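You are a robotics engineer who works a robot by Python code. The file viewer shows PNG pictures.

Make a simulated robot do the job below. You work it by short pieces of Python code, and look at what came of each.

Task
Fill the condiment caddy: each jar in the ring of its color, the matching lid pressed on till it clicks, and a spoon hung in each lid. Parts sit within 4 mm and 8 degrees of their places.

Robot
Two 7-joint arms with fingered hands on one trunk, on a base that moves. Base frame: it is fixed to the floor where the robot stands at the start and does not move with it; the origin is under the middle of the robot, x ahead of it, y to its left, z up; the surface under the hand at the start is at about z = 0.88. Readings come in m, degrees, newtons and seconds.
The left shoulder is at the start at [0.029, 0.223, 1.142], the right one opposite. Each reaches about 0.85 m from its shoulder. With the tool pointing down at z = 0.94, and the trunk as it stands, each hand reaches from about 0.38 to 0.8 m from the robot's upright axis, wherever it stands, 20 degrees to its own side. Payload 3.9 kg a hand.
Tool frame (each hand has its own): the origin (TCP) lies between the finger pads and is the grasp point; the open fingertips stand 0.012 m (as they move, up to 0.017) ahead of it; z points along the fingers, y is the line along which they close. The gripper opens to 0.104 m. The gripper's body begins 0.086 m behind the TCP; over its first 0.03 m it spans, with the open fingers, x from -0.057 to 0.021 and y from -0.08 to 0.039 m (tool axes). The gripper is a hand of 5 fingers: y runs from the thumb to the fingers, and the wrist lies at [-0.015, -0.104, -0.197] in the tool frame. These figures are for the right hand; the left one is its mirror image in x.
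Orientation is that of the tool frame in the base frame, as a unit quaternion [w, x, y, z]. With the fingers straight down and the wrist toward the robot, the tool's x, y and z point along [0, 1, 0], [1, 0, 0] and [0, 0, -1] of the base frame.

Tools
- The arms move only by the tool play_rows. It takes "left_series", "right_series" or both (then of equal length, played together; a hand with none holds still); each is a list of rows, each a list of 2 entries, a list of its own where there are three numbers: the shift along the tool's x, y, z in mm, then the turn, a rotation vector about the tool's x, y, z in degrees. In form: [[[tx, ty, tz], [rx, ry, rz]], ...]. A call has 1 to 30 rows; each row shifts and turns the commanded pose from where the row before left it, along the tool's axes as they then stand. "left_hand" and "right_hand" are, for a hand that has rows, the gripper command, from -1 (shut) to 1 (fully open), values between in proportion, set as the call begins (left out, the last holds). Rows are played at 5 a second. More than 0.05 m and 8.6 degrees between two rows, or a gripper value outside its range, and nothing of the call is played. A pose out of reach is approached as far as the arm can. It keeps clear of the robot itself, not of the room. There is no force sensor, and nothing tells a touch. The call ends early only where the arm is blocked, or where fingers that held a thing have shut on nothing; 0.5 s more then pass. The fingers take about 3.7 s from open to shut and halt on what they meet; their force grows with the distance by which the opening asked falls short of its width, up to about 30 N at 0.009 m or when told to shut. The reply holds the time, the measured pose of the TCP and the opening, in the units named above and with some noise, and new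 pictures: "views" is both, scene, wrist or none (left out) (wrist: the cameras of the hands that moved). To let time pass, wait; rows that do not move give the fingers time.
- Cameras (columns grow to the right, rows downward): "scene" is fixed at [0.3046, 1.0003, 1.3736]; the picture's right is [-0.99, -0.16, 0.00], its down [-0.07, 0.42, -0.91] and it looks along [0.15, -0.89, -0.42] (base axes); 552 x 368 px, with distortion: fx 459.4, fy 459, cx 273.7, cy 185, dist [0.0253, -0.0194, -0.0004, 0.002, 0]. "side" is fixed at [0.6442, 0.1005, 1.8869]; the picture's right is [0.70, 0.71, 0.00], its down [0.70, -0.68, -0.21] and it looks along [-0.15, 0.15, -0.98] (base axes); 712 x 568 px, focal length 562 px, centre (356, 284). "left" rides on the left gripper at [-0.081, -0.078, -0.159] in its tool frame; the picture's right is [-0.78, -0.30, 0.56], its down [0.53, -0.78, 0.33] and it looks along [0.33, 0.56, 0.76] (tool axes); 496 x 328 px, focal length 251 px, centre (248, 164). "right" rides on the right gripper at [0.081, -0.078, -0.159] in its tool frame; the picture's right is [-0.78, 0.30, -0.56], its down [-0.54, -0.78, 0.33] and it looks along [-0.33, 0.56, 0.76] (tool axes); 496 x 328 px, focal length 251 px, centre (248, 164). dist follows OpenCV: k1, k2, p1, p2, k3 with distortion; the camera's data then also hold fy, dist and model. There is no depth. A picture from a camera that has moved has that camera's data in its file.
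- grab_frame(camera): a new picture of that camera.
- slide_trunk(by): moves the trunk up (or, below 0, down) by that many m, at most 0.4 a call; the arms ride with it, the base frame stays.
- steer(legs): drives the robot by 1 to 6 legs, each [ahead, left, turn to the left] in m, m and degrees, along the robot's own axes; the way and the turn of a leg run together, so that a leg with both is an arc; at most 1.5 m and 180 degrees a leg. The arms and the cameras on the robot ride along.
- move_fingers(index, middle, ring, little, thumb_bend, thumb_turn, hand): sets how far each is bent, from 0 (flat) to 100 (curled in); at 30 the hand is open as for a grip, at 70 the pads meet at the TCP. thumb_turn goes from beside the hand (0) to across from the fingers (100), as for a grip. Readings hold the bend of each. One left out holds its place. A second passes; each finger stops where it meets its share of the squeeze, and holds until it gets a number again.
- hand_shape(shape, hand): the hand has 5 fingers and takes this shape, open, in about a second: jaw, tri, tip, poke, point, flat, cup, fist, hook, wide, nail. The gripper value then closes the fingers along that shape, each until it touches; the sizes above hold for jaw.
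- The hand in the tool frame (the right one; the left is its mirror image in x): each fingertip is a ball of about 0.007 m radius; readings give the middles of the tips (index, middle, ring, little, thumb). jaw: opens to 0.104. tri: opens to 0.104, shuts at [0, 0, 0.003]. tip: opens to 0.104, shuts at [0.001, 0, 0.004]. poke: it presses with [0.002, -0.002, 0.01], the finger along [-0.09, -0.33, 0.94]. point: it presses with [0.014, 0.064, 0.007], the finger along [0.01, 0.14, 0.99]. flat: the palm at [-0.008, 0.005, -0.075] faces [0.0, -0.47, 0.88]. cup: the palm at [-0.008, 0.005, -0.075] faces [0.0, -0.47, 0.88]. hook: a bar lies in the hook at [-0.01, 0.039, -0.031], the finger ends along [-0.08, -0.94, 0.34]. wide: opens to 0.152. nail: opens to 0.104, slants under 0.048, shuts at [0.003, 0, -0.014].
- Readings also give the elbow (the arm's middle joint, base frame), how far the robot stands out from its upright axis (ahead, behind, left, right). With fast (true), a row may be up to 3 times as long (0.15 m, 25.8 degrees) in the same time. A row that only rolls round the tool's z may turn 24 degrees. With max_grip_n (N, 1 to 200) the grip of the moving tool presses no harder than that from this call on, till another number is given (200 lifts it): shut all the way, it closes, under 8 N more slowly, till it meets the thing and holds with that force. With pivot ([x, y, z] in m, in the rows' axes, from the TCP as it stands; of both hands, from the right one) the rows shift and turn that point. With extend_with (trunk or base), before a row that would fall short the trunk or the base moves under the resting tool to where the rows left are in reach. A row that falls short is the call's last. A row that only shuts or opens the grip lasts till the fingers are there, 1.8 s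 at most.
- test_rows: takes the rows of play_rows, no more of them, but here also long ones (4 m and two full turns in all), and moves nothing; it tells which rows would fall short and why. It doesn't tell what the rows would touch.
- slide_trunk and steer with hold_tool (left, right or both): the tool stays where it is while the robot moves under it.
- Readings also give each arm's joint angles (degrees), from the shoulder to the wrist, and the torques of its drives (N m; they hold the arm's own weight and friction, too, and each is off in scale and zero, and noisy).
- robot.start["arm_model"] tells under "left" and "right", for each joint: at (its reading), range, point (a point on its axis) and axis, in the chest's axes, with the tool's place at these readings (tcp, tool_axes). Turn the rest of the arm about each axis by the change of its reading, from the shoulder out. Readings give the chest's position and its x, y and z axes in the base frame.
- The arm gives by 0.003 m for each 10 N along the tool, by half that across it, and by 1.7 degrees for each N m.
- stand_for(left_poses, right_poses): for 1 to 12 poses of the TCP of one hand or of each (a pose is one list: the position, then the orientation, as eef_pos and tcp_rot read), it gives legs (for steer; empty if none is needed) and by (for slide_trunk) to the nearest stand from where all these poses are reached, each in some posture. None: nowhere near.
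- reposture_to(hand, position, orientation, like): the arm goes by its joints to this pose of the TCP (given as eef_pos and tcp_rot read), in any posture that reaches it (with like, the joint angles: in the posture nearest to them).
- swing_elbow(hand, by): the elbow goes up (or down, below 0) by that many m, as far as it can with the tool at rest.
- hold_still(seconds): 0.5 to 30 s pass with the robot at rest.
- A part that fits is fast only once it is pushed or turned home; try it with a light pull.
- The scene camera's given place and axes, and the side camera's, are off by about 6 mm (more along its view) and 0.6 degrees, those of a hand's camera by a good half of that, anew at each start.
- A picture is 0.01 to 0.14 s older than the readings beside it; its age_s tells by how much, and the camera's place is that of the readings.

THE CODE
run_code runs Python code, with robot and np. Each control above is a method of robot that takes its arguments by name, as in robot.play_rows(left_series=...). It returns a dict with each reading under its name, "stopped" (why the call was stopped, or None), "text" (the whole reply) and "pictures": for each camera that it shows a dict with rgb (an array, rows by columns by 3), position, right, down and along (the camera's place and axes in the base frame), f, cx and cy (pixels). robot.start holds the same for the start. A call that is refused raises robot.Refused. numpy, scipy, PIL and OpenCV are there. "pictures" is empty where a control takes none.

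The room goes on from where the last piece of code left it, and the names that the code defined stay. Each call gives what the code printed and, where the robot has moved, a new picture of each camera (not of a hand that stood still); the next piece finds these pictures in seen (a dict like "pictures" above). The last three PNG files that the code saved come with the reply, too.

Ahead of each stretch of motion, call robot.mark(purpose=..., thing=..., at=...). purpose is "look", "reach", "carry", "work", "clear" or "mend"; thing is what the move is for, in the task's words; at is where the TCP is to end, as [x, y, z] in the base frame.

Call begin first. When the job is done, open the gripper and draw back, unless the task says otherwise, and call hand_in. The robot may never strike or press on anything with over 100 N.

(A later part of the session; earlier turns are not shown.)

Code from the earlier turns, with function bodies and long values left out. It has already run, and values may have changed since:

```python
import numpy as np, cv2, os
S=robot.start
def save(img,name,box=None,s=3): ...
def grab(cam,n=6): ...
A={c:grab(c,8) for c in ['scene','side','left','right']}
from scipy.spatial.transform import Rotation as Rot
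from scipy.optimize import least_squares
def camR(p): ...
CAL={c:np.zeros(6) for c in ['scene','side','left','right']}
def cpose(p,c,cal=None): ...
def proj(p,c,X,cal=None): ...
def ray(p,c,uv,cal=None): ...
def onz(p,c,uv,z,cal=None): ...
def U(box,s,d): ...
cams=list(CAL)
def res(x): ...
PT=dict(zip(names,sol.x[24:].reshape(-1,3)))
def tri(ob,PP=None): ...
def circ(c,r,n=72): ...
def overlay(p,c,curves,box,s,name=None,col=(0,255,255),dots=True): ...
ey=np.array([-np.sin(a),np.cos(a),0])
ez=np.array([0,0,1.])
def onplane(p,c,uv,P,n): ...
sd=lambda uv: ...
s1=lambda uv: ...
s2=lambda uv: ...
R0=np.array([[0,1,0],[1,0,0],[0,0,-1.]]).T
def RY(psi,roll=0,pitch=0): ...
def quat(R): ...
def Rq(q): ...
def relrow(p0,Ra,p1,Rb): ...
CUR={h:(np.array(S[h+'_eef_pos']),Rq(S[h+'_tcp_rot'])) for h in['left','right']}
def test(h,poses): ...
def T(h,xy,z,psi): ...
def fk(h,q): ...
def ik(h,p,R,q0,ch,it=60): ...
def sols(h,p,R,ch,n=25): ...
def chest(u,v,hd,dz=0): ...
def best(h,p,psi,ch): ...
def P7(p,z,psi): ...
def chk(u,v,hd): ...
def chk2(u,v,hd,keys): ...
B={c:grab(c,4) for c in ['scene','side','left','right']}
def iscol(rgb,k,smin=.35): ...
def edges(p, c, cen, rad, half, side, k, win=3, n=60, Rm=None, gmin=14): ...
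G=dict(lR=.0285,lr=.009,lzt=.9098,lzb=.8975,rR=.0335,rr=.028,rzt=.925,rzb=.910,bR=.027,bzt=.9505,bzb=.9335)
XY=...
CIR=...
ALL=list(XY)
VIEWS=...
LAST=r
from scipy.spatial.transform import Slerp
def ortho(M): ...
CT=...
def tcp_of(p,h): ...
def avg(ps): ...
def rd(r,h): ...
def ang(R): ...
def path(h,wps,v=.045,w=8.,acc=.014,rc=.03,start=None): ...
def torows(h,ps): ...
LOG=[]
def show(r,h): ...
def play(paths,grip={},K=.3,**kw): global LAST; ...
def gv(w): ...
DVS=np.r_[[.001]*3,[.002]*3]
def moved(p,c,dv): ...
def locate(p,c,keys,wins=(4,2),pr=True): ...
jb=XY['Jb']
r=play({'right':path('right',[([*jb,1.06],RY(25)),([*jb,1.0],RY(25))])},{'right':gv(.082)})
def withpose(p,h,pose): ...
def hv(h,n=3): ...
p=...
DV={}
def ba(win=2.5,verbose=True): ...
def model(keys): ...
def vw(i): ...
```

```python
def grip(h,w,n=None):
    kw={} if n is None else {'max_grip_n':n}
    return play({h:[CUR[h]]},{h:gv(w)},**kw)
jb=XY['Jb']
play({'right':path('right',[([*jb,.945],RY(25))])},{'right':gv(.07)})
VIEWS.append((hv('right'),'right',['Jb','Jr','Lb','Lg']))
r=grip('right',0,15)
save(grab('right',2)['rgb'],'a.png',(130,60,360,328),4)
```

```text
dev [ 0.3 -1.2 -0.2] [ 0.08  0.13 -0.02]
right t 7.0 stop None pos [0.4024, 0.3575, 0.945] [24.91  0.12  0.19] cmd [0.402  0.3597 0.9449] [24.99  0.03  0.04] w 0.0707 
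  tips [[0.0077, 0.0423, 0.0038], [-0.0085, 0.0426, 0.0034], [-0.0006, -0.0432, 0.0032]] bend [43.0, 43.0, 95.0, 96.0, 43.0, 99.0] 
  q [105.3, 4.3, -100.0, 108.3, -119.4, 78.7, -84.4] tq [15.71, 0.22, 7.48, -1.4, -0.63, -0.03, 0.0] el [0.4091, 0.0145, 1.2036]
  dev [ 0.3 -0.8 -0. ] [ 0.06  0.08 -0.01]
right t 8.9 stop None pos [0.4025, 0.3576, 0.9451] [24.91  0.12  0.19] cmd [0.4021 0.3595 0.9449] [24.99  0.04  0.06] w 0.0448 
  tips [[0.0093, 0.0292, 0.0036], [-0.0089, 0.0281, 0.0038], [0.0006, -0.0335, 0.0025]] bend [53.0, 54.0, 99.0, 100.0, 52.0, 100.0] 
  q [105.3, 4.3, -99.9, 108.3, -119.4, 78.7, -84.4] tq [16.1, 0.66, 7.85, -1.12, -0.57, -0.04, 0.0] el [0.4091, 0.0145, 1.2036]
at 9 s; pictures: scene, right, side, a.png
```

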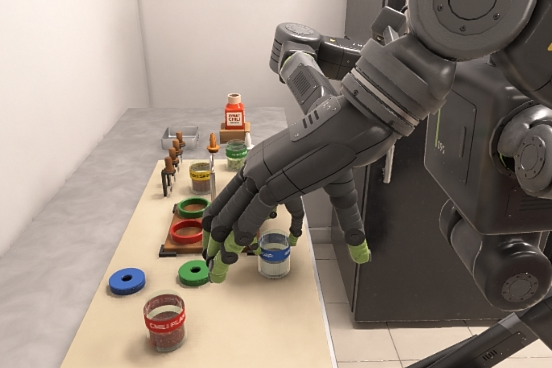

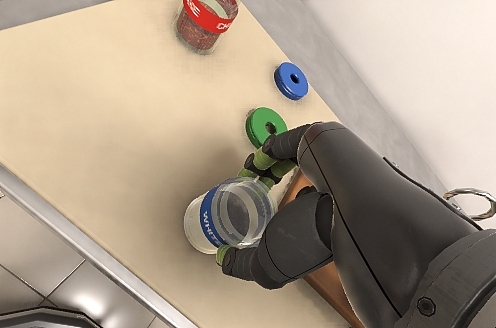

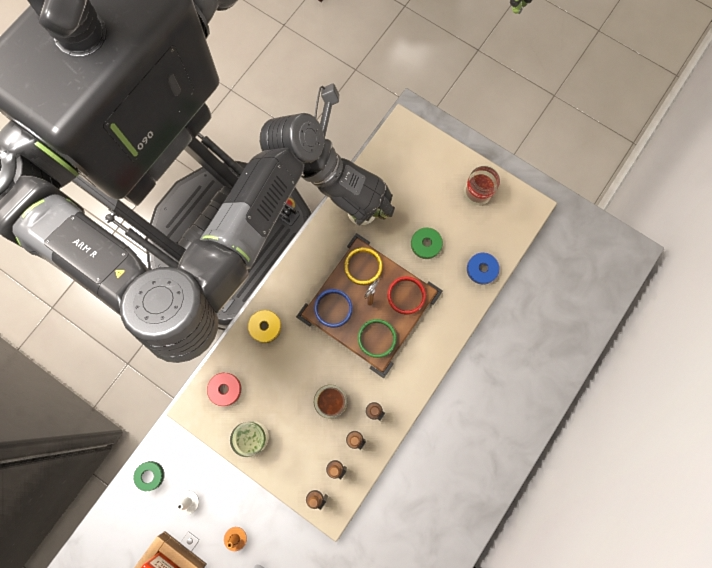

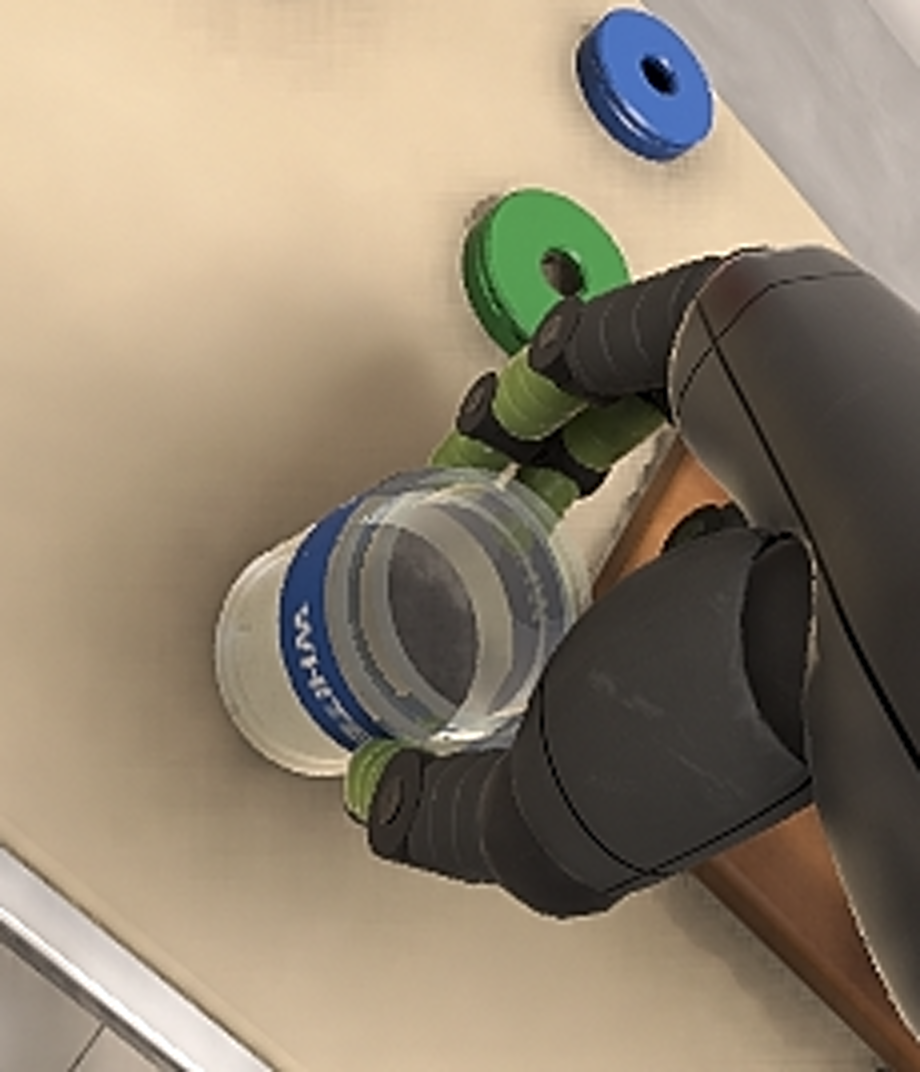

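```python
def caps(h,w):
    yt=w/2+.007; yP=.03+.52*yt
    C=[]
    for x in(.011,-.009): C+=[((x,.022,-.085),(x,yP,-.04),.012),((x,yP,-.04),(x*.8,yt,.004),.009)]
    for x in(-.028,-.046): C+=[((x,.02,-.085),(x,.022,-.038),.011),((x,.022,-.038),(x+.005,-.008,-.045),.01)]
    C+=[((0,-.038,-.095),(0,-.036,-.075),.022),((0,-.036,-.075),(0,-.02-.6*yt,-.02),.014),((0,-.02-.6*yt,-.02),(0,-yt,.003),.009)]
    C+=[((x,.02,-.089),(x,-.05,-.122),.016) for x in(.008,-.017,-.042)]
    C+=[((-.015,-.06,-.147),(-.015,-.104,-.197),.04),((-.015,-.104,-.197),(-.015,-.104,-.198),.07),((.085,-.085,-.168),(.085,-.085,-.169),.025),((.085,-.085,-.168),(0,-.07,-.16),.008)]
    m=np.array([1 if h=='right' else -1,1,1]); t=np.linspace(0,1,7)[:,None]
    return np.vstack([(np.array(a)*(1-t)+np.array(b)*t)*m for a,b,r in C]),np.repeat([c[2] for c in C],7)
def seg(a,b,r,n=12): return np.c_[np.linspace(a,b,n),np.full(n,r)]
post=np.r_[np.mean([XY['R'+k] for k in'rgby'],0),0]
t_=np.linspace(0,2*np.pi,20)[:,None]
OB={'post':np.r_[seg(post+.91*ez,post+1.02*ez,.005),np.c_[post+1.037*ez+.017*(np.cos(t_)*ey+np.sin(t_)*ez),np.full(20,.003)]]}
def cyl(xy,r,z0,z1): return np.vstack([np.c_[circ([*xy,z],r-.002,20),np.full(20,.002)] for z in np.linspace(z0+.002,z1-.002,4)])
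for k in'rgy': OB['J'+k]=cyl(XY['J'+k],.027,.894,.957)
for i in'1234': OB['s'+i]=np.r_[seg([*PT['s'+i][:2],.9],[*PT['s'+i][:2],.982],.008),cyl(PT['s'+i][:2],.016,.95,.962)]
def clear(h,ps,w,held=None):
    Pp,rr=caps(h,w)
    if held is not None: Pp=np.r_[Pp,held[:,:3]]; rr=np.r_[rr,held[:,3]]
    ps=[CUR[h]]+ps; ps=ps+[avg([a,b]) for a,b in zip(ps,ps[1:])]; out={}
    for k,O in OB.items():
        d=min((np.linalg.norm((p+Pp@R.T)[:,None]-O[None,:,:3],axis=2)-rr[:,None]-O[None,:,3]).min() for p,R in ps)
        if d<.04: out[k]=round(float(d),3)
    print('clear',h,out); return min(out.values(),default=1)
JARH=cyl([0,-.002],.027,-.012,.052)
def fit_held(p,c,kind,k,cen0,Rm=np.eye(3),wins=(6,3,2),tilt=3,zs=.01,extra=[],mask=None):
    # cen0: centre of the top circle (band top or lid top); returns centre and tilt
    zt=G['bzt'] if kind=='J' else G['lzt']; x=np.zeros(5)
    def mk(x): return cen0+x[:3],Rot.from_rotvec([x[3],x[4],0]).as_matrix()@Rm
    for win in wins:
        cen,R=mk(x); D=[]
        for pp,cc in [(p,c)]+extra:
            for rn,zn,half,side in CIR[kind]:
                e=edges(pp,cc,cen+R[:,2]*(G[zn]-zt),G[rn],half,side,k,win,n=50 if rn=='lr' else 140,Rm=R,gmin=8)
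                if e is not None: D.append((pp,cc,e[:,:3]*G[rn]+[0,0,G[zn]-zt],e))
        def f(x):
            cen,R=mk(x); return np.concatenate([((proj(pp,cc,cen+L@R.T)-e[:,3:5])*e[:,5:7]).sum(1)/.5 for pp,cc,L,e in D])
        def g(x): a=f(x); return np.r_[np.sign(a)*np.sqrt(np.log1p(a*a)),x[:3]/[.01,.01,zs],x[3:]/np.radians(tilt)]
        so=least_squares(g,x,x_scale='jac'); x=so.x
    sd=np.sqrt(np.diag(np.linalg.inv(so.jac.T@so.jac)))
    print('held',mk(x)[0].round(4),'tilt',Rot.from_matrix(mk(x)[1]).as_rotvec(degrees=True).round(1),'n',len(f(x)),'res',round(np.median(abs(f(x)))*.74,2),'sd',(sd[:3]*1000).round(1),np.degrees(sd[3:]).round(1))
    return mk(x)
q=locate(hv('right'),'right',['Jr','Lb','Lg'])
cen,Rj=fit_held(q,'right','J','b',np.r_[XY['Jb'],G['bzt']],extra=[(grab('scene',2),'scene')])
tp,tR=tcp_of(q,'right'); OFF=tR.T@(cen-tp); print('off',OFF)
rb=XY['Rb']; Rp=RY(-22); tgt=np.r_[rb,0]-Rp@OFF
ps=path('right',[([*CUR['right'][0][:2],1.0],RY(25)),([.43,.215,1.005],RY(-15)),([*tgt[:2],1.0],Rp),([*tgt[:2],.986],Rp)],v=.04)
assert clear('right',ps,.05,JARH)>.008
robot.mark(purpose='carry',thing='blue jar',at=[*map(float,tgt[:2]),0.961])
r=play({'right':ps})
```

```text
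locate 162 res 0.18 [ 0.2 -0.6 -0.8 -0.1 -0.3  0.5] tcp [0.4021 0.3595 0.9457] [24.94  0.07  0.18]
held [0.399  0.3594 0.9495] tilt [ 0.  -0.6  0. ] n 169 res 0.19 sd [0.1 0.1 0.2] [0.4 0.3]
off [ 0.00125579 -0.0028087  -0.00380615]
clear right {'post': 0.024}
  dev [-0.  -0.8  1.1] [-0.17  0.15  0.2 ]
right t 11.7 stop None pos [0.4993, 0.1894, 0.9876] [-21.76   0.13  -0.19] cmd [0.4996 0.19   0.9863] [-2.194e+01  2.000e-02 -7.000e-02] w 0.0446 
  tips [[0.0093, 0.0292, 0.0036], [-0.0089, 0.0281, 0.0038], [0.0006, -0.0335, 0.0025]] bend [53.0, 54.0, 100.0, 100.0, 52.0, 100.0] 
  q [114.2, 21.7, -104.6, 109.7, -106.7, 95.0, -61.8] tq [16.85, -0.12, 7.22, -1.66, -0.69, 0.34, 0.06] el [0.3987, -0.0872, 1.2451]
at 12 s; pictures: scene, right, side
```

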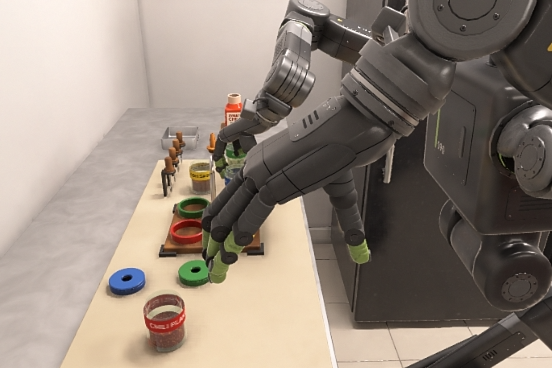

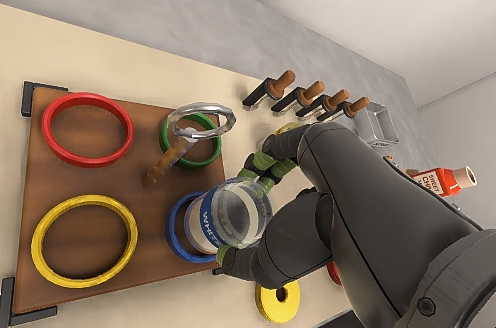

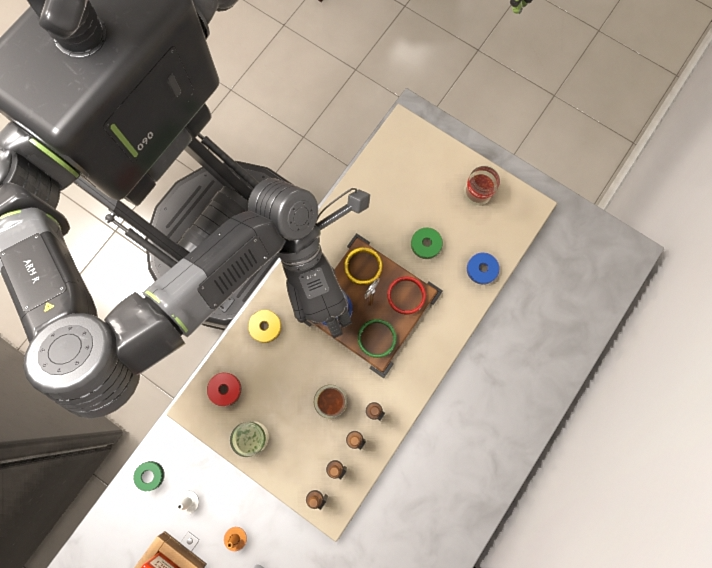

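```python
np.set_printoptions(suppress=True)
VIEWS.append((hv('right'),'right',['Rr','Ry','Rg','Ly']))
ba(4,False);ba(2)
q=vw(-1); tp,tR=tcp_of(q,'right'); print(tp,ang(tR))
cen,Rj=fit_held(q,'right','J','b',tp+tR@OFF,wins=(3,2),zs=.001); print(tR.T@(cen-tp))
bot=cen-.056*Rj[:,2]; print('bottom',bot,'ring',XY['Rb'])
overlay(q,'right',model(['Rr','Ry','Rg','Rb'])+[circ(cen,G['bR']),circ(cen-.02*Rj[:,2],G['bR']),circ(bot,.026)],(20,70,300,300),5,'a.png');
save(q['rgb'],'b.png',(230,55,380,140),8)
```

```text
scene [ 0.2  2.  -2.7] [-1.    0.59  0.21] [2.  1.9 2.4]
side [ 2.4 -2.1  3.2] [-0.03  0.06 -0.22] [2.8 3.2 2.4]
left [ 0.5 -0.8  2.1] [ 0.07 -0.05 -0.26] [1.5 1.3 1.7]
right [ 1.6 -0.7 -0.6] [ 0.12 -0.24 -0.07] [1.2 1.2 1.6]
bias [-0.07 -0.17 -0.15 -0.16] {'lR': 0.0283, 'lr': 0.0082, 'lzt': 0.9057, 'lzb': 0.893, 'rR': 0.0329, 'rr': 0.0281, 'rzt': 0.9234, 'rzb': 0.9099, 'bR': 0.0269, 'bzt': 0.9487, 'bzb': 0.9282} sd z 0.0019 sd xy [0.0013 0.0012]
{'Lr': [0.4669, -0.0378], 'Lg': [0.5281, 0.3995], 'Lb': [0.6321, 0.4382], 'Ly': [0.4345, 0.0856], 'Rr': [0.5716, 0.3004], 'Rg': [0.5888, 0.2103], 'Rb': [0.4986, 0.193], 'Ry': [0.4813, 0.2832], 'Jr': [0.5245, 0.542], 'Jg': [0.5603, -0.0572], 'Jb': [0.4028, 0.3608], 'Jy': [0.6106, 0.0797]}
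[('scene', 552, 0.27), ('side', 532, 0.37), ('left', 439, 0.23), ('right', 518, 0.31), ('left', 106, 0.21), ('right', 344, 0.22), ('scene', 40, 0.27), ('right', 168, 0.2), ('right', 151, 0.22), ('right', 250, 0.3)]
dv [0.  0.  0.5 0.6 0.4 0.7 0.  0.2 0.5 0.7]
[0.50001687 0.18918078 0.98744364] [-21.78   0.01  -0.22]
held [0.499  0.1917 0.9916] tilt [-1.8 -0.4  0. ] n 82 res 0.16 sd [0.2 0.4 0.9] [0.3 0.4]
[ 0.00195604 -0.00188758 -0.00413056]
bottom [0.49940531 0.18999692 0.93559495] ring [0.49858712 0.19295471]
at 12 s; pictures: a.png, b.png
```

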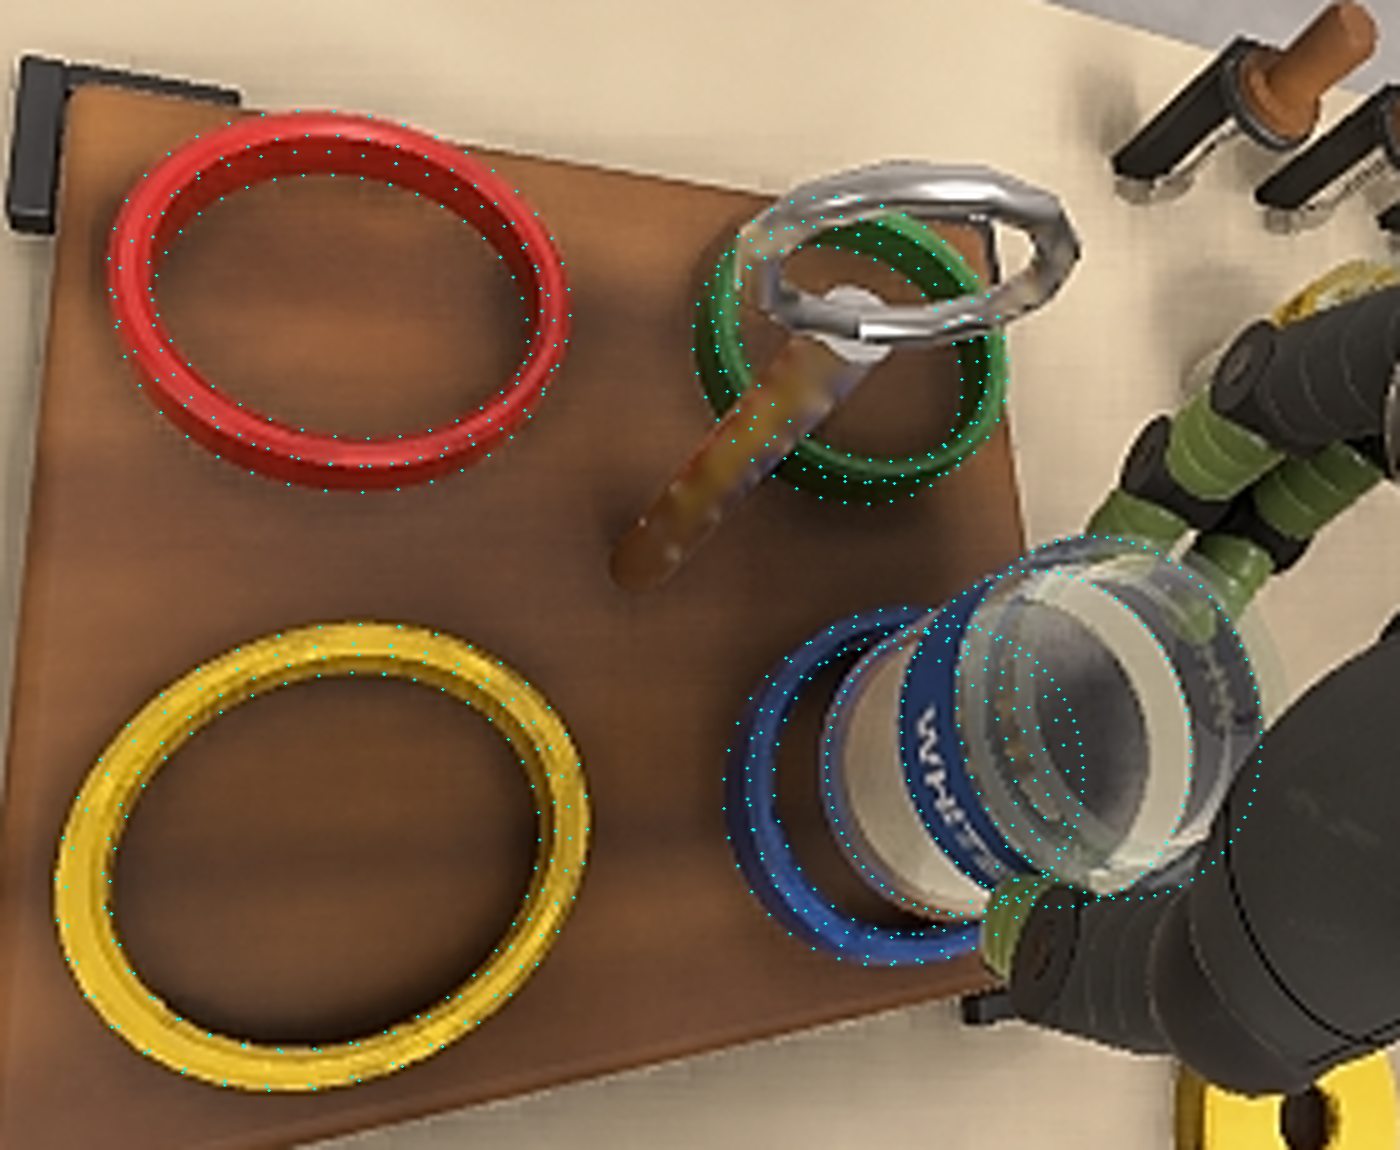

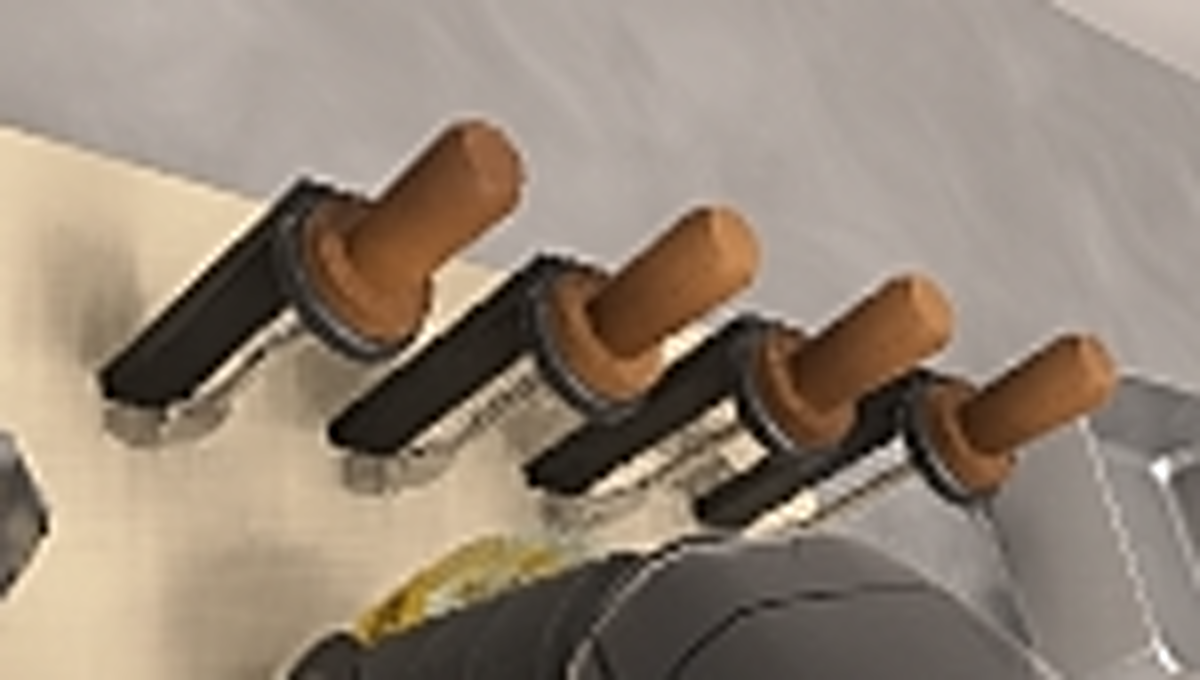

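```python
p0,Rc=CUR['right']
d=np.array([-.0007,.0021,0])
r=play({'right':path('right',[(p0+d-.007*ez,Rc),(p0+d-.026*ez,Rc)],v=.008,acc=.004,rc=.003)})
q=locate(hv('right'),'right',['Rr','Ry','Rg']); tp,tR=tcp_of(q,'right')
cen,Rj=fit_held(q,'right','J','b',tp+tR@OFF,wins=(3,2),zs=.001,tilt=1); print(tR.T@(cen-tp))
overlay(q,'right',model(['Rb'])+[circ(cen,G['bR']),circ(cen-.02*Rj[:,2],G['bR'])],(150,130,300,300),6,'a.png');
```

```text
dev [2.1 0.1 0.2] [-0.12  0.01  0.17]
right t 13.1 stop None pos [0.4999, 0.1915, 0.9612] [-21.76   0.03  -0.25] cmd [0.4995 0.1921 0.9604] [-21.89   0.01  -0.1 ] w 0.0443 
  tips [[0.0093, 0.0292, 0.0036], [-0.0089, 0.0281, 0.0038], [0.001, -0.0333, 0.0031]] bend [53.0, 54.0, 100.0, 100.0, 55.0, 100.0] 
  q [111.6, 21.0, -106.5, 109.9, -109.6, 93.6, -59.8] tq [17.04, -0.44, 7.09, -1.67, -0.63, 0.34, 0.08] el [0.4035, -0.0815, 1.2326]
locate 286 res 0.28 [ 1.3  0.6 -0.3  0.1  0.6 -0. ] tcp [0.5003 0.1909 0.9615] [-21.79  -0.05  -0.24]
held [0.4995 0.1934 0.9654] tilt [-1.2 -0.5  0. ] n 77 res 0.15 sd [0.2 0.4 0.9] [0.3 0.5]
[ 0.00201001 -0.00167262 -0.00389998]
at 13 s; pictures: scene, right, side, a.png
```

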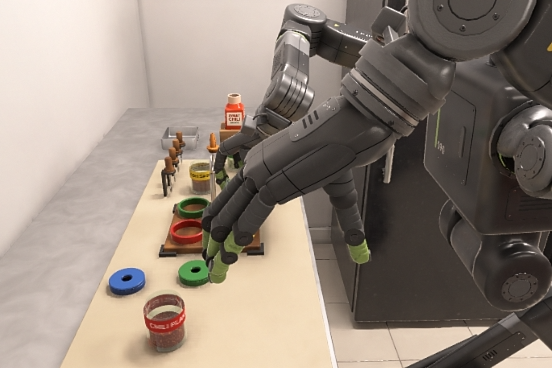

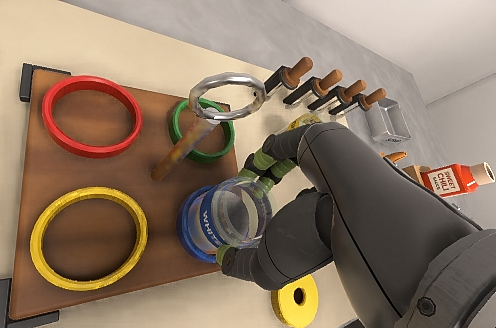

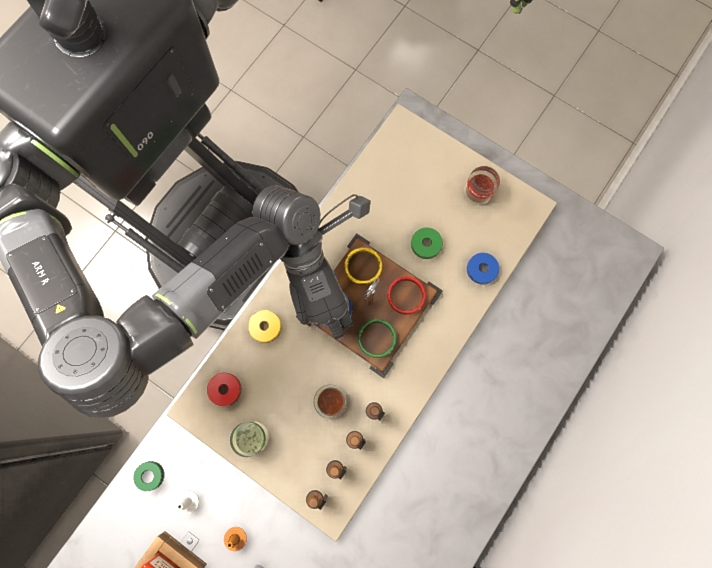

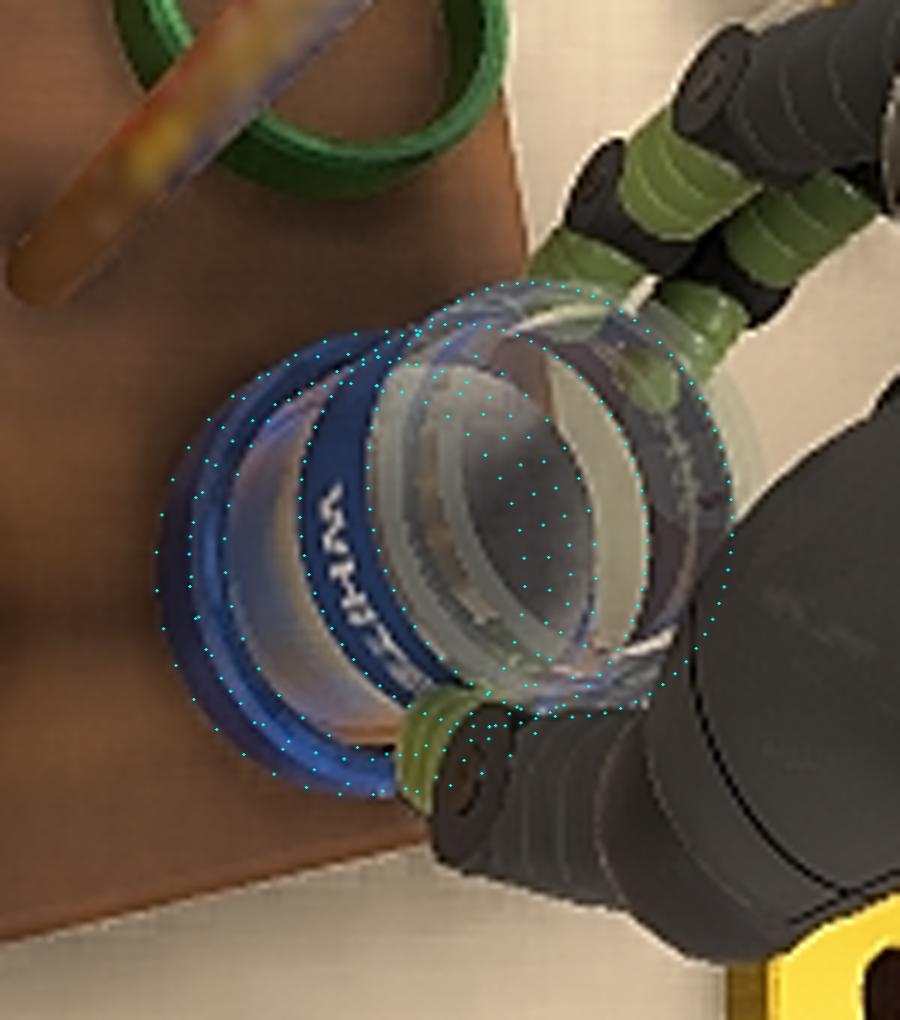

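```python
p0,Rc=CUR['right']
robot.mark(purpose='clear',thing='blue jar',at=[.5,.12,1.13])
low=(p0-.0015*ez,Rc)
ps=[low]*4+path('right',[(p0+.06*ez,Rc),([.5,.12,1.13],RY(0))],start=low)
clear('right',ps,.075)
r=play({'right':ps},{'right':gv(.076)})
VIEWS.append((hv('right'),'right',['Rr','Ry','Rg','Ly','Lr','Jy']))
```

```text
clear right {'post': 0.022}
  dev [-1.4 -1.4  1.9] [ 0.2  -0.11 -0.07]
right t 16.6 stop None pos [0.4975, 0.1183, 1.1329] [-0.   -0.08  0.24] cmd [0.4996 0.1196 1.1306] [-0.02 -0.03  0.06] w 0.0761 
  tips [[0.0091, 0.0449, 0.004], [-0.0078, 0.0451, 0.0045], [0.0004, -0.0459, 0.0029]] bend [41.0, 41.0, 95.0, 96.0, 40.0, 99.0] 
  q [126.8, 41.0, -93.5, 113.1, -96.6, 91.5, -99.0] tq [13.08, -3.01, 6.53, -3.18, -0.67, -0.25, -0.01] el [0.3432, -0.1983, 1.2841]
at 17 s; pictures: scene, right, side
```

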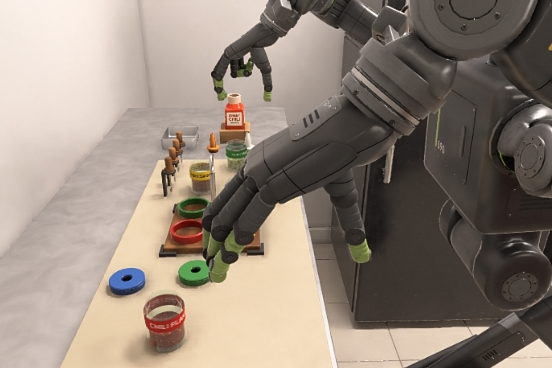

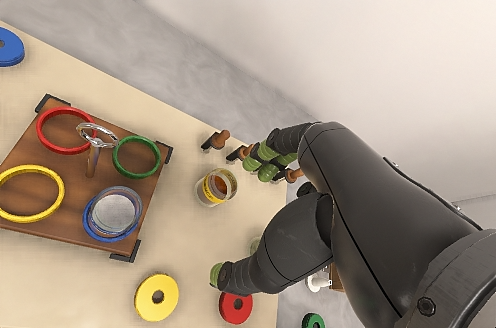

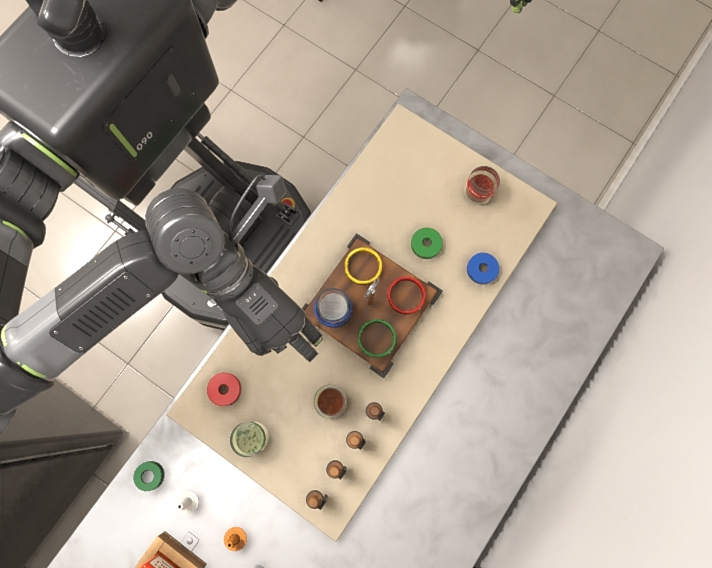

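```python
print('floor corner',onz(A['scene'],'scene',[(355,321),(425,321)],0.05).round(3), onz(A['side'],'side',[(122,433),(0,345)],0.05).round(3))
print(tri([(A['scene'],'scene',(355,321)),(A['side'],'side',(122,433))]))
def chnow(): return (np.array(LAST['chest position']),ortho(np.array(LAST['chest axes']).T))
ch=chnow(); print(ch[0])
for p,psi in[([*XY['Jg'],1.1],0),([*XY['Jg'],.945],0),([*XY['Lr'],.91],0),([*XY['Lr'],.91],25),([.55,-.17,1.08],0)]:
    q,e,el=ik('right',p,RY(psi),[105,55,-95,100,75,-65,50],ch); print(q.round(),round(e,4),el.round(3))
q1,e,el=ik('right',[*XY['Jg'],1.1],RY(0),[110,55,-95,100,75,-65,50],ch); q0=np.array(LAST['right_joint angles'])
for t in np.linspace(0,1,7):
    x,Q,pts,_=fk('right',q0+t*(q1-q0)); print((ch[0]+ch[1]@x).round(2))
```

```text
floor corner [[ 0.192 -0.474  0.05 ]
 [-0.089 -0.519  0.05 ]] [[ 0.191 -0.482  0.05 ]
 [-0.303 -0.59   0.05 ]]
(array([ 0.19023533, -0.48393853,  0.04211611]), [np.float64(1.3), np.float64(1.3)])
[0.0127 0.1758 1.145 ]
[119.  66. -92. 110.  77. -84.  53.] 0.0 [ 0.279 -0.301  1.207]
[ 103.   70. -101.  117.   59.  -68.   64.] 0.0 [ 0.272 -0.313  1.16 ]
[  99.   76. -104.  136.   48.  -73.   79.] 0.0 [ 0.245 -0.329  1.147]
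[  98.   83. -102.  132.   60.  -55.   44.] 0.0 [ 0.21  -0.345  1.142]
[118.  82. -92. 108.  78. -80.  36.] 0.0002 [ 0.211 -0.344  1.169]
[0.5  0.12 1.13]
[0.43 0.22 1.16]
[0.43 0.27 1.29]
[0.52 0.21 1.38]
[0.63 0.1  1.35]
[ 0.65 -0.    1.22]
[ 0.56 -0.06  1.1 ]
at 17 s; pictures: none, as the robot has not moved
```

```python
def repost(h,p,R,like):
    global LAST
    r=robot.reposture_to(hand=h,position=list(map(float,p)),orientation=quat(R),like=list(map(float,like))); LAST=r
    m=avg([rd(r,h),tcp_of(grab(h,1),h)]); print('dev',((m[0]-p)*1000).round(1))
    CUR[h]=(np.array(p,float),R) if not r['stopped'] else m; show(r,h); return r
robot.mark(purpose='reach',thing='green jar',at=[*map(float,XY['Jg']),0.945])
try: repost('right',[*XY['Jg'],1.1],RY(0),q1)
except robot.Refused as e: print('refused',e)
```

```text
dev [-1.1 -1.  -0.9]
right t 21.4 stop None pos [0.5594, -0.0589, 1.0991] [0. 0. 0.] cmd [ 0.5603 -0.0572  1.1   ] [0. 0. 0.] w 0.0764 
  tips [[0.0091, 0.0449, 0.004], [-0.0078, 0.0451, 0.0045], [0.0004, -0.0459, 0.0029]] bend [41.0, 41.0, 95.0, 96.0, 40.0, 99.0] 
  q [117.8, 66.7, -90.3, 109.6, 76.8, -85.1, 52.7] tq [12.33, -4.24, 7.46, -1.36, -0.51, 0.53, -0.03] el [0.2776, -0.2987, 1.2038]
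at 21 s; pictures: scene, right, side
```

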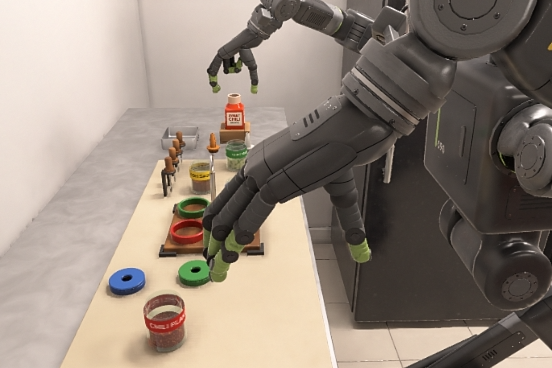

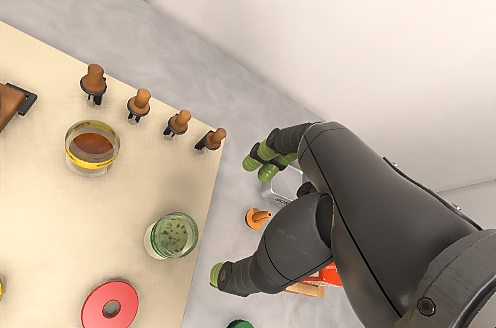

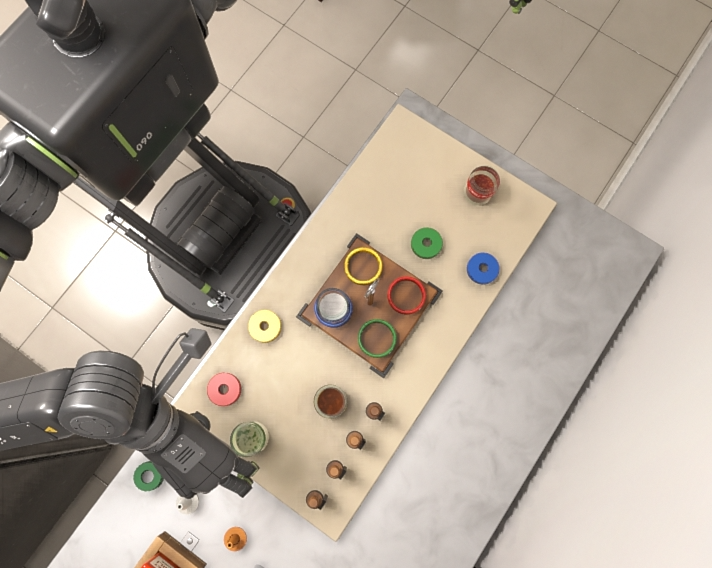

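```python
VIEWS.append((hv('right'),'right',['Jy','Jg','Lr']))
ba(4,False);ba(2)
def sync(h,q,K=.7):
    tp,tR=tcp_of(q,h); p,R=CUR[h]; print('sync',((tp-p)*1000).round(1)); CUR[h]=(p+K*(tp-p),ortho(R+.5*(tR-R)))
sync('right',vw(-1))
OB.pop('Jg'); OB['Jb']=cyl(XY['Rb'],.027,.91,.972)
ps=path('right',[(np.r_[XY['Jg'],.9445]-RY(0)@[.001,-.001,0],RY(0))]); clear('right',ps,.076)
play({'right':ps},{'right':gv(.072)})
VIEWS.append((hv('right'),'right',['Jy','Jg']))
q=locate(VIEWS[-1][0],'right',['Jy','Jg']); tp,tR=tcp_of(q,'right'); o=tR.T@(np.r_[XY['Jg'],G['bzt']]-tp); print(o)
assert np.linalg.norm(o[:2])<.004
r=grip('right',0,15)
```

```text
scene [-0.4  2.1 -3.2] [-0.99  0.63  0.21] [1.9 1.9 2.3]
side [ 2.5 -2.2  2.6] [-0.03  0.04 -0.19] [2.8 3.2 2.2]
left [ 0.4 -0.7  2.1] [ 0.09 -0.05 -0.25] [1.4 1.3 1.7]
right [ 1.5 -0.6 -0.6] [ 0.14 -0.24 -0.05] [1.2 1.2 1.6]
bias [-0.07 -0.16 -0.16 -0.16] {'lR': 0.0283, 'lr': 0.0082, 'lzt': 0.9056, 'lzb': 0.8928, 'rR': 0.0329, 'rr': 0.0281, 'rzt': 0.9232, 'rzb': 0.9098, 'bR': 0.0269, 'bzt': 0.9486, 'bzb': 0.928} sd z 0.0019 sd xy [0.0013 0.0012]
{'Lr': [0.4666, -0.0381], 'Lg': [0.5281, 0.3995], 'Lb': [0.6323, 0.4382], 'Ly': [0.4344, 0.0855], 'Rr': [0.5716, 0.3004], 'Rg': [0.5889, 0.2102], 'Rb': [0.4985, 0.1929], 'Ry': [0.4813, 0.2832], 'Jr': [0.5247, 0.5421], 'Jg': [0.5601, -0.0576], 'Jb': [0.4028, 0.3609], 'Jy': [0.6104, 0.0796]}
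[('scene', 552, 0.27), ('side', 525, 0.37), ('left', 439, 0.22), ('right', 519, 0.32), ('left', 106, 0.22), ('right', 344, 0.23), ('scene', 39, 0.25), ('right', 169, 0.21), ('right', 150, 0.21), ('right', 249, 0.33), ('right', 362, 0.34), ('right', 88, 0.38)]
dv [0.  0.  0.5 0.7 0.4 0.7 0.  0.3 0.5 0.5 0.5 0.5]
sync [-1.  -0.6 -1.2]
clear right {}
  dev [0.7 1.9 1.9] [-0.08 -0.09 -0.04]
right t 23.9 stop None pos [0.561, -0.0576, 0.9466] [ 0.    0.   -0.16] cmd [ 0.5613 -0.058   0.9451] [-0.01 -0.03 -0.02] w 0.0723 
  tips [[0.0095, 0.0429, 0.0037], [-0.0087, 0.0428, 0.0041], [0.0004, -0.0446, 0.0029]] bend [42.0, 42.0, 95.0, 96.0, 42.0, 99.0] 
  q [101.5, 70.7, -98.8, 116.4, 59.2, -68.3, 63.0] tq [11.94, -2.21, 7.99, -0.46, -0.41, 0.37, -0.01] el [0.2688, -0.3134, 1.1546]
locate 79 res 0.3 [ 0.8  0.6  0.2 -0.4 -0.  -0.2] tcp [ 0.5616 -0.0577  0.9464] [-0.05 -0.05 -0.1 ]
[ 0.00010615 -0.00150853 -0.00216425]
  dev [0.1 1.4 1.5] [ 0.03 -0.08 -0.03]
right t 25.8 stop None pos [0.5606, -0.0575, 0.9468] [0. 0. 0.] cmd [ 0.5614 -0.0576  0.9455] [-0.02 -0.05 -0.01] w 0.0433 
  tips [[0.0093, 0.0282, 0.0042], [-0.0094, 0.0285, 0.0033], [0.0001, -0.0328, 0.003]] bend [53.0, 54.0, 98.0, 99.0, 52.0, 100.0] 
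  q [101.5, 70.8, -98.7, 116.5, 59.2, -68.4, 63.1] tq [11.85, -1.66, 7.88, -0.27, -0.4, 0.4, 0.02] el [0.2688, -0.3134, 1.1546]
at 26 s; pictures: scene, right, side
```

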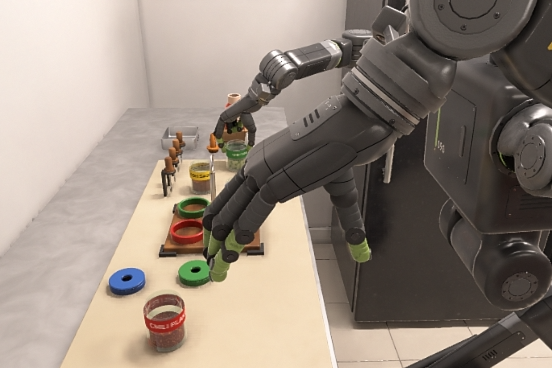

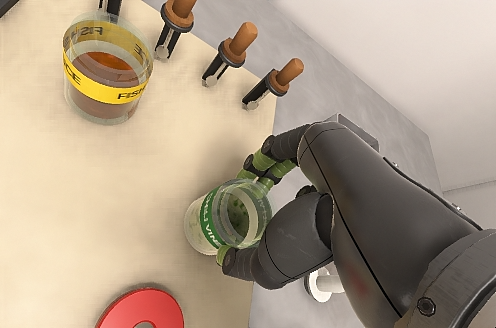

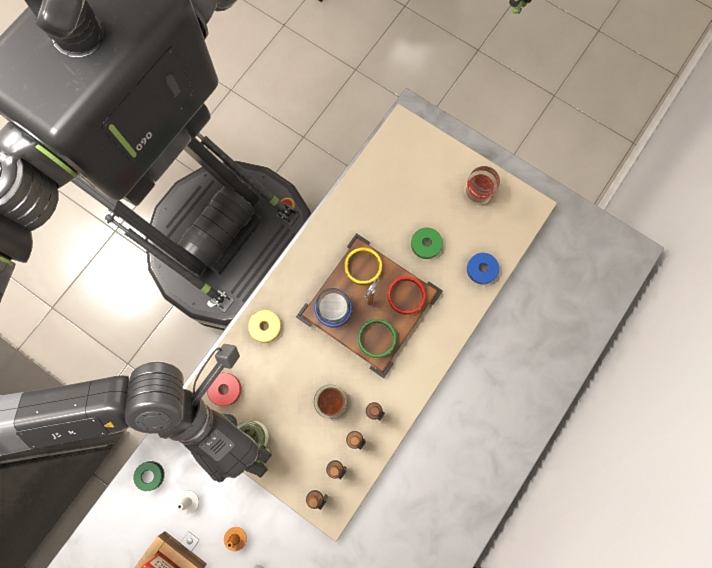

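```python
def inhand(h,kind,k,keys,cen0,**kw):
    q=locate(hv(h),h,keys); tp,tR=tcp_of(q,h); sync(h,q)
    cen,Rj=fit_held(q,h,kind,k,cen0 if len(cen0)==3 and cen0[2]>.5 else tp+tR@cen0,**kw)
    off=tR.T@(cen-tp); print('off',off.round(4)); return q,cen,Rj,off
q,cen,Rj,OFF=inhand('right','J','g',['Jy','Lr'],np.r_[XY['Jg'],G['bzt']],wins=(4,2),zs=.0005,tilt=.5)
Rp=RY(65); tgt=np.r_[XY['Rg'],0]-Rp@OFF; p0=CUR['right'][0]
ps=path('right',[([*p0[:2],1.03],RY(5)),([*tgt[:2],1.035],Rp),([*tgt[:2],.987],Rp)],v=.04,rc=.035)
assert clear('right',ps,.05,JARH)>.008
robot.mark(purpose='carry',thing='green jar',at=[*map(float,tgt[:2]),0.961])
r=play({'right':ps})
VIEWS.append((hv('right'),'right',['Rr','Ry','Lb','Lg']))
q,cen,Rj,o=inhand('right','J','g',['Rr','Ry','Lb','Lg'],OFF,wins=(3,2),zs=.0005,tilt=1)
bot=cen-.056*Rj[:,2]; print('bottom',bot,'ring',XY['Rg'])
overlay(q,'right',model(['Rr','Ry','Rg'])+[circ(cen,G['bR']),circ(cen-.02*Rj[:,2],G['bR']),circ(bot,.026)],(20,70,300,300),5,'a.png');
```

```text
locate 79 res 0.31 [ 0.3  0.6  0.4 -0.5  0.3  0.3] tcp [ 0.5612 -0.0575  0.9462] [-0.12 -0.08 -0.01]
sync [-0.2  0.2  0.7]
held [ 0.5591 -0.0569  0.9485] tilt [-0.4 -0.5  0. ] n 69 res 0.15 sd [0.2 0.2 0.5] [0.3 0.3]
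off [ 0.0006 -0.0021 -0.0022]
clear right {'post': 0.028, 'Jy': 0.023, 'Jb': 0.037}
  dev [ 1.2  0.4 -3.7] [0.11 0.12 0.08]
right t 29.8 stop None pos [0.5914, 0.212, 0.9844] [65.18  0.05  0.22] cmd [0.5906 0.212  0.9859] [65.02 -0.01  0.05] w 0.0434 
  tips [[0.0093, 0.0282, 0.0042], [-0.0076, 0.0279, 0.0044], [0.0001, -0.0328, 0.003]] bend [53.0, 54.0, 100.0, 100.0, 52.0, 100.0] 
  q [97.0, 33.7, -88.0, 85.0, 95.0, -57.0, -3.8] tq [19.74, -1.06, 9.1, -0.35, 0.29, 0.8, -0.01] el [0.4045, -0.1479, 1.1581]
locate 370 res 0.31 [-0.8  0.8 -1.9 -0.8 -0.7  0.4] tcp [0.5897 0.2105 0.9838] [65.02  0.05  0.22]
sync [-0.9 -1.4 -2. ]
held [0.5881 0.2088 0.986 ] tilt [ 0.3 -0.9  0. ] n 77 res 0.19 sd [0.2 0.1 0.5] [0.5 0.3]
off [ 0.0008 -0.0022 -0.0022]
bottom [0.5889943  0.20908567 0.93003822] ring [0.58888972 0.21019581]
at 30 s; pictures: scene, right, side, a.png
```

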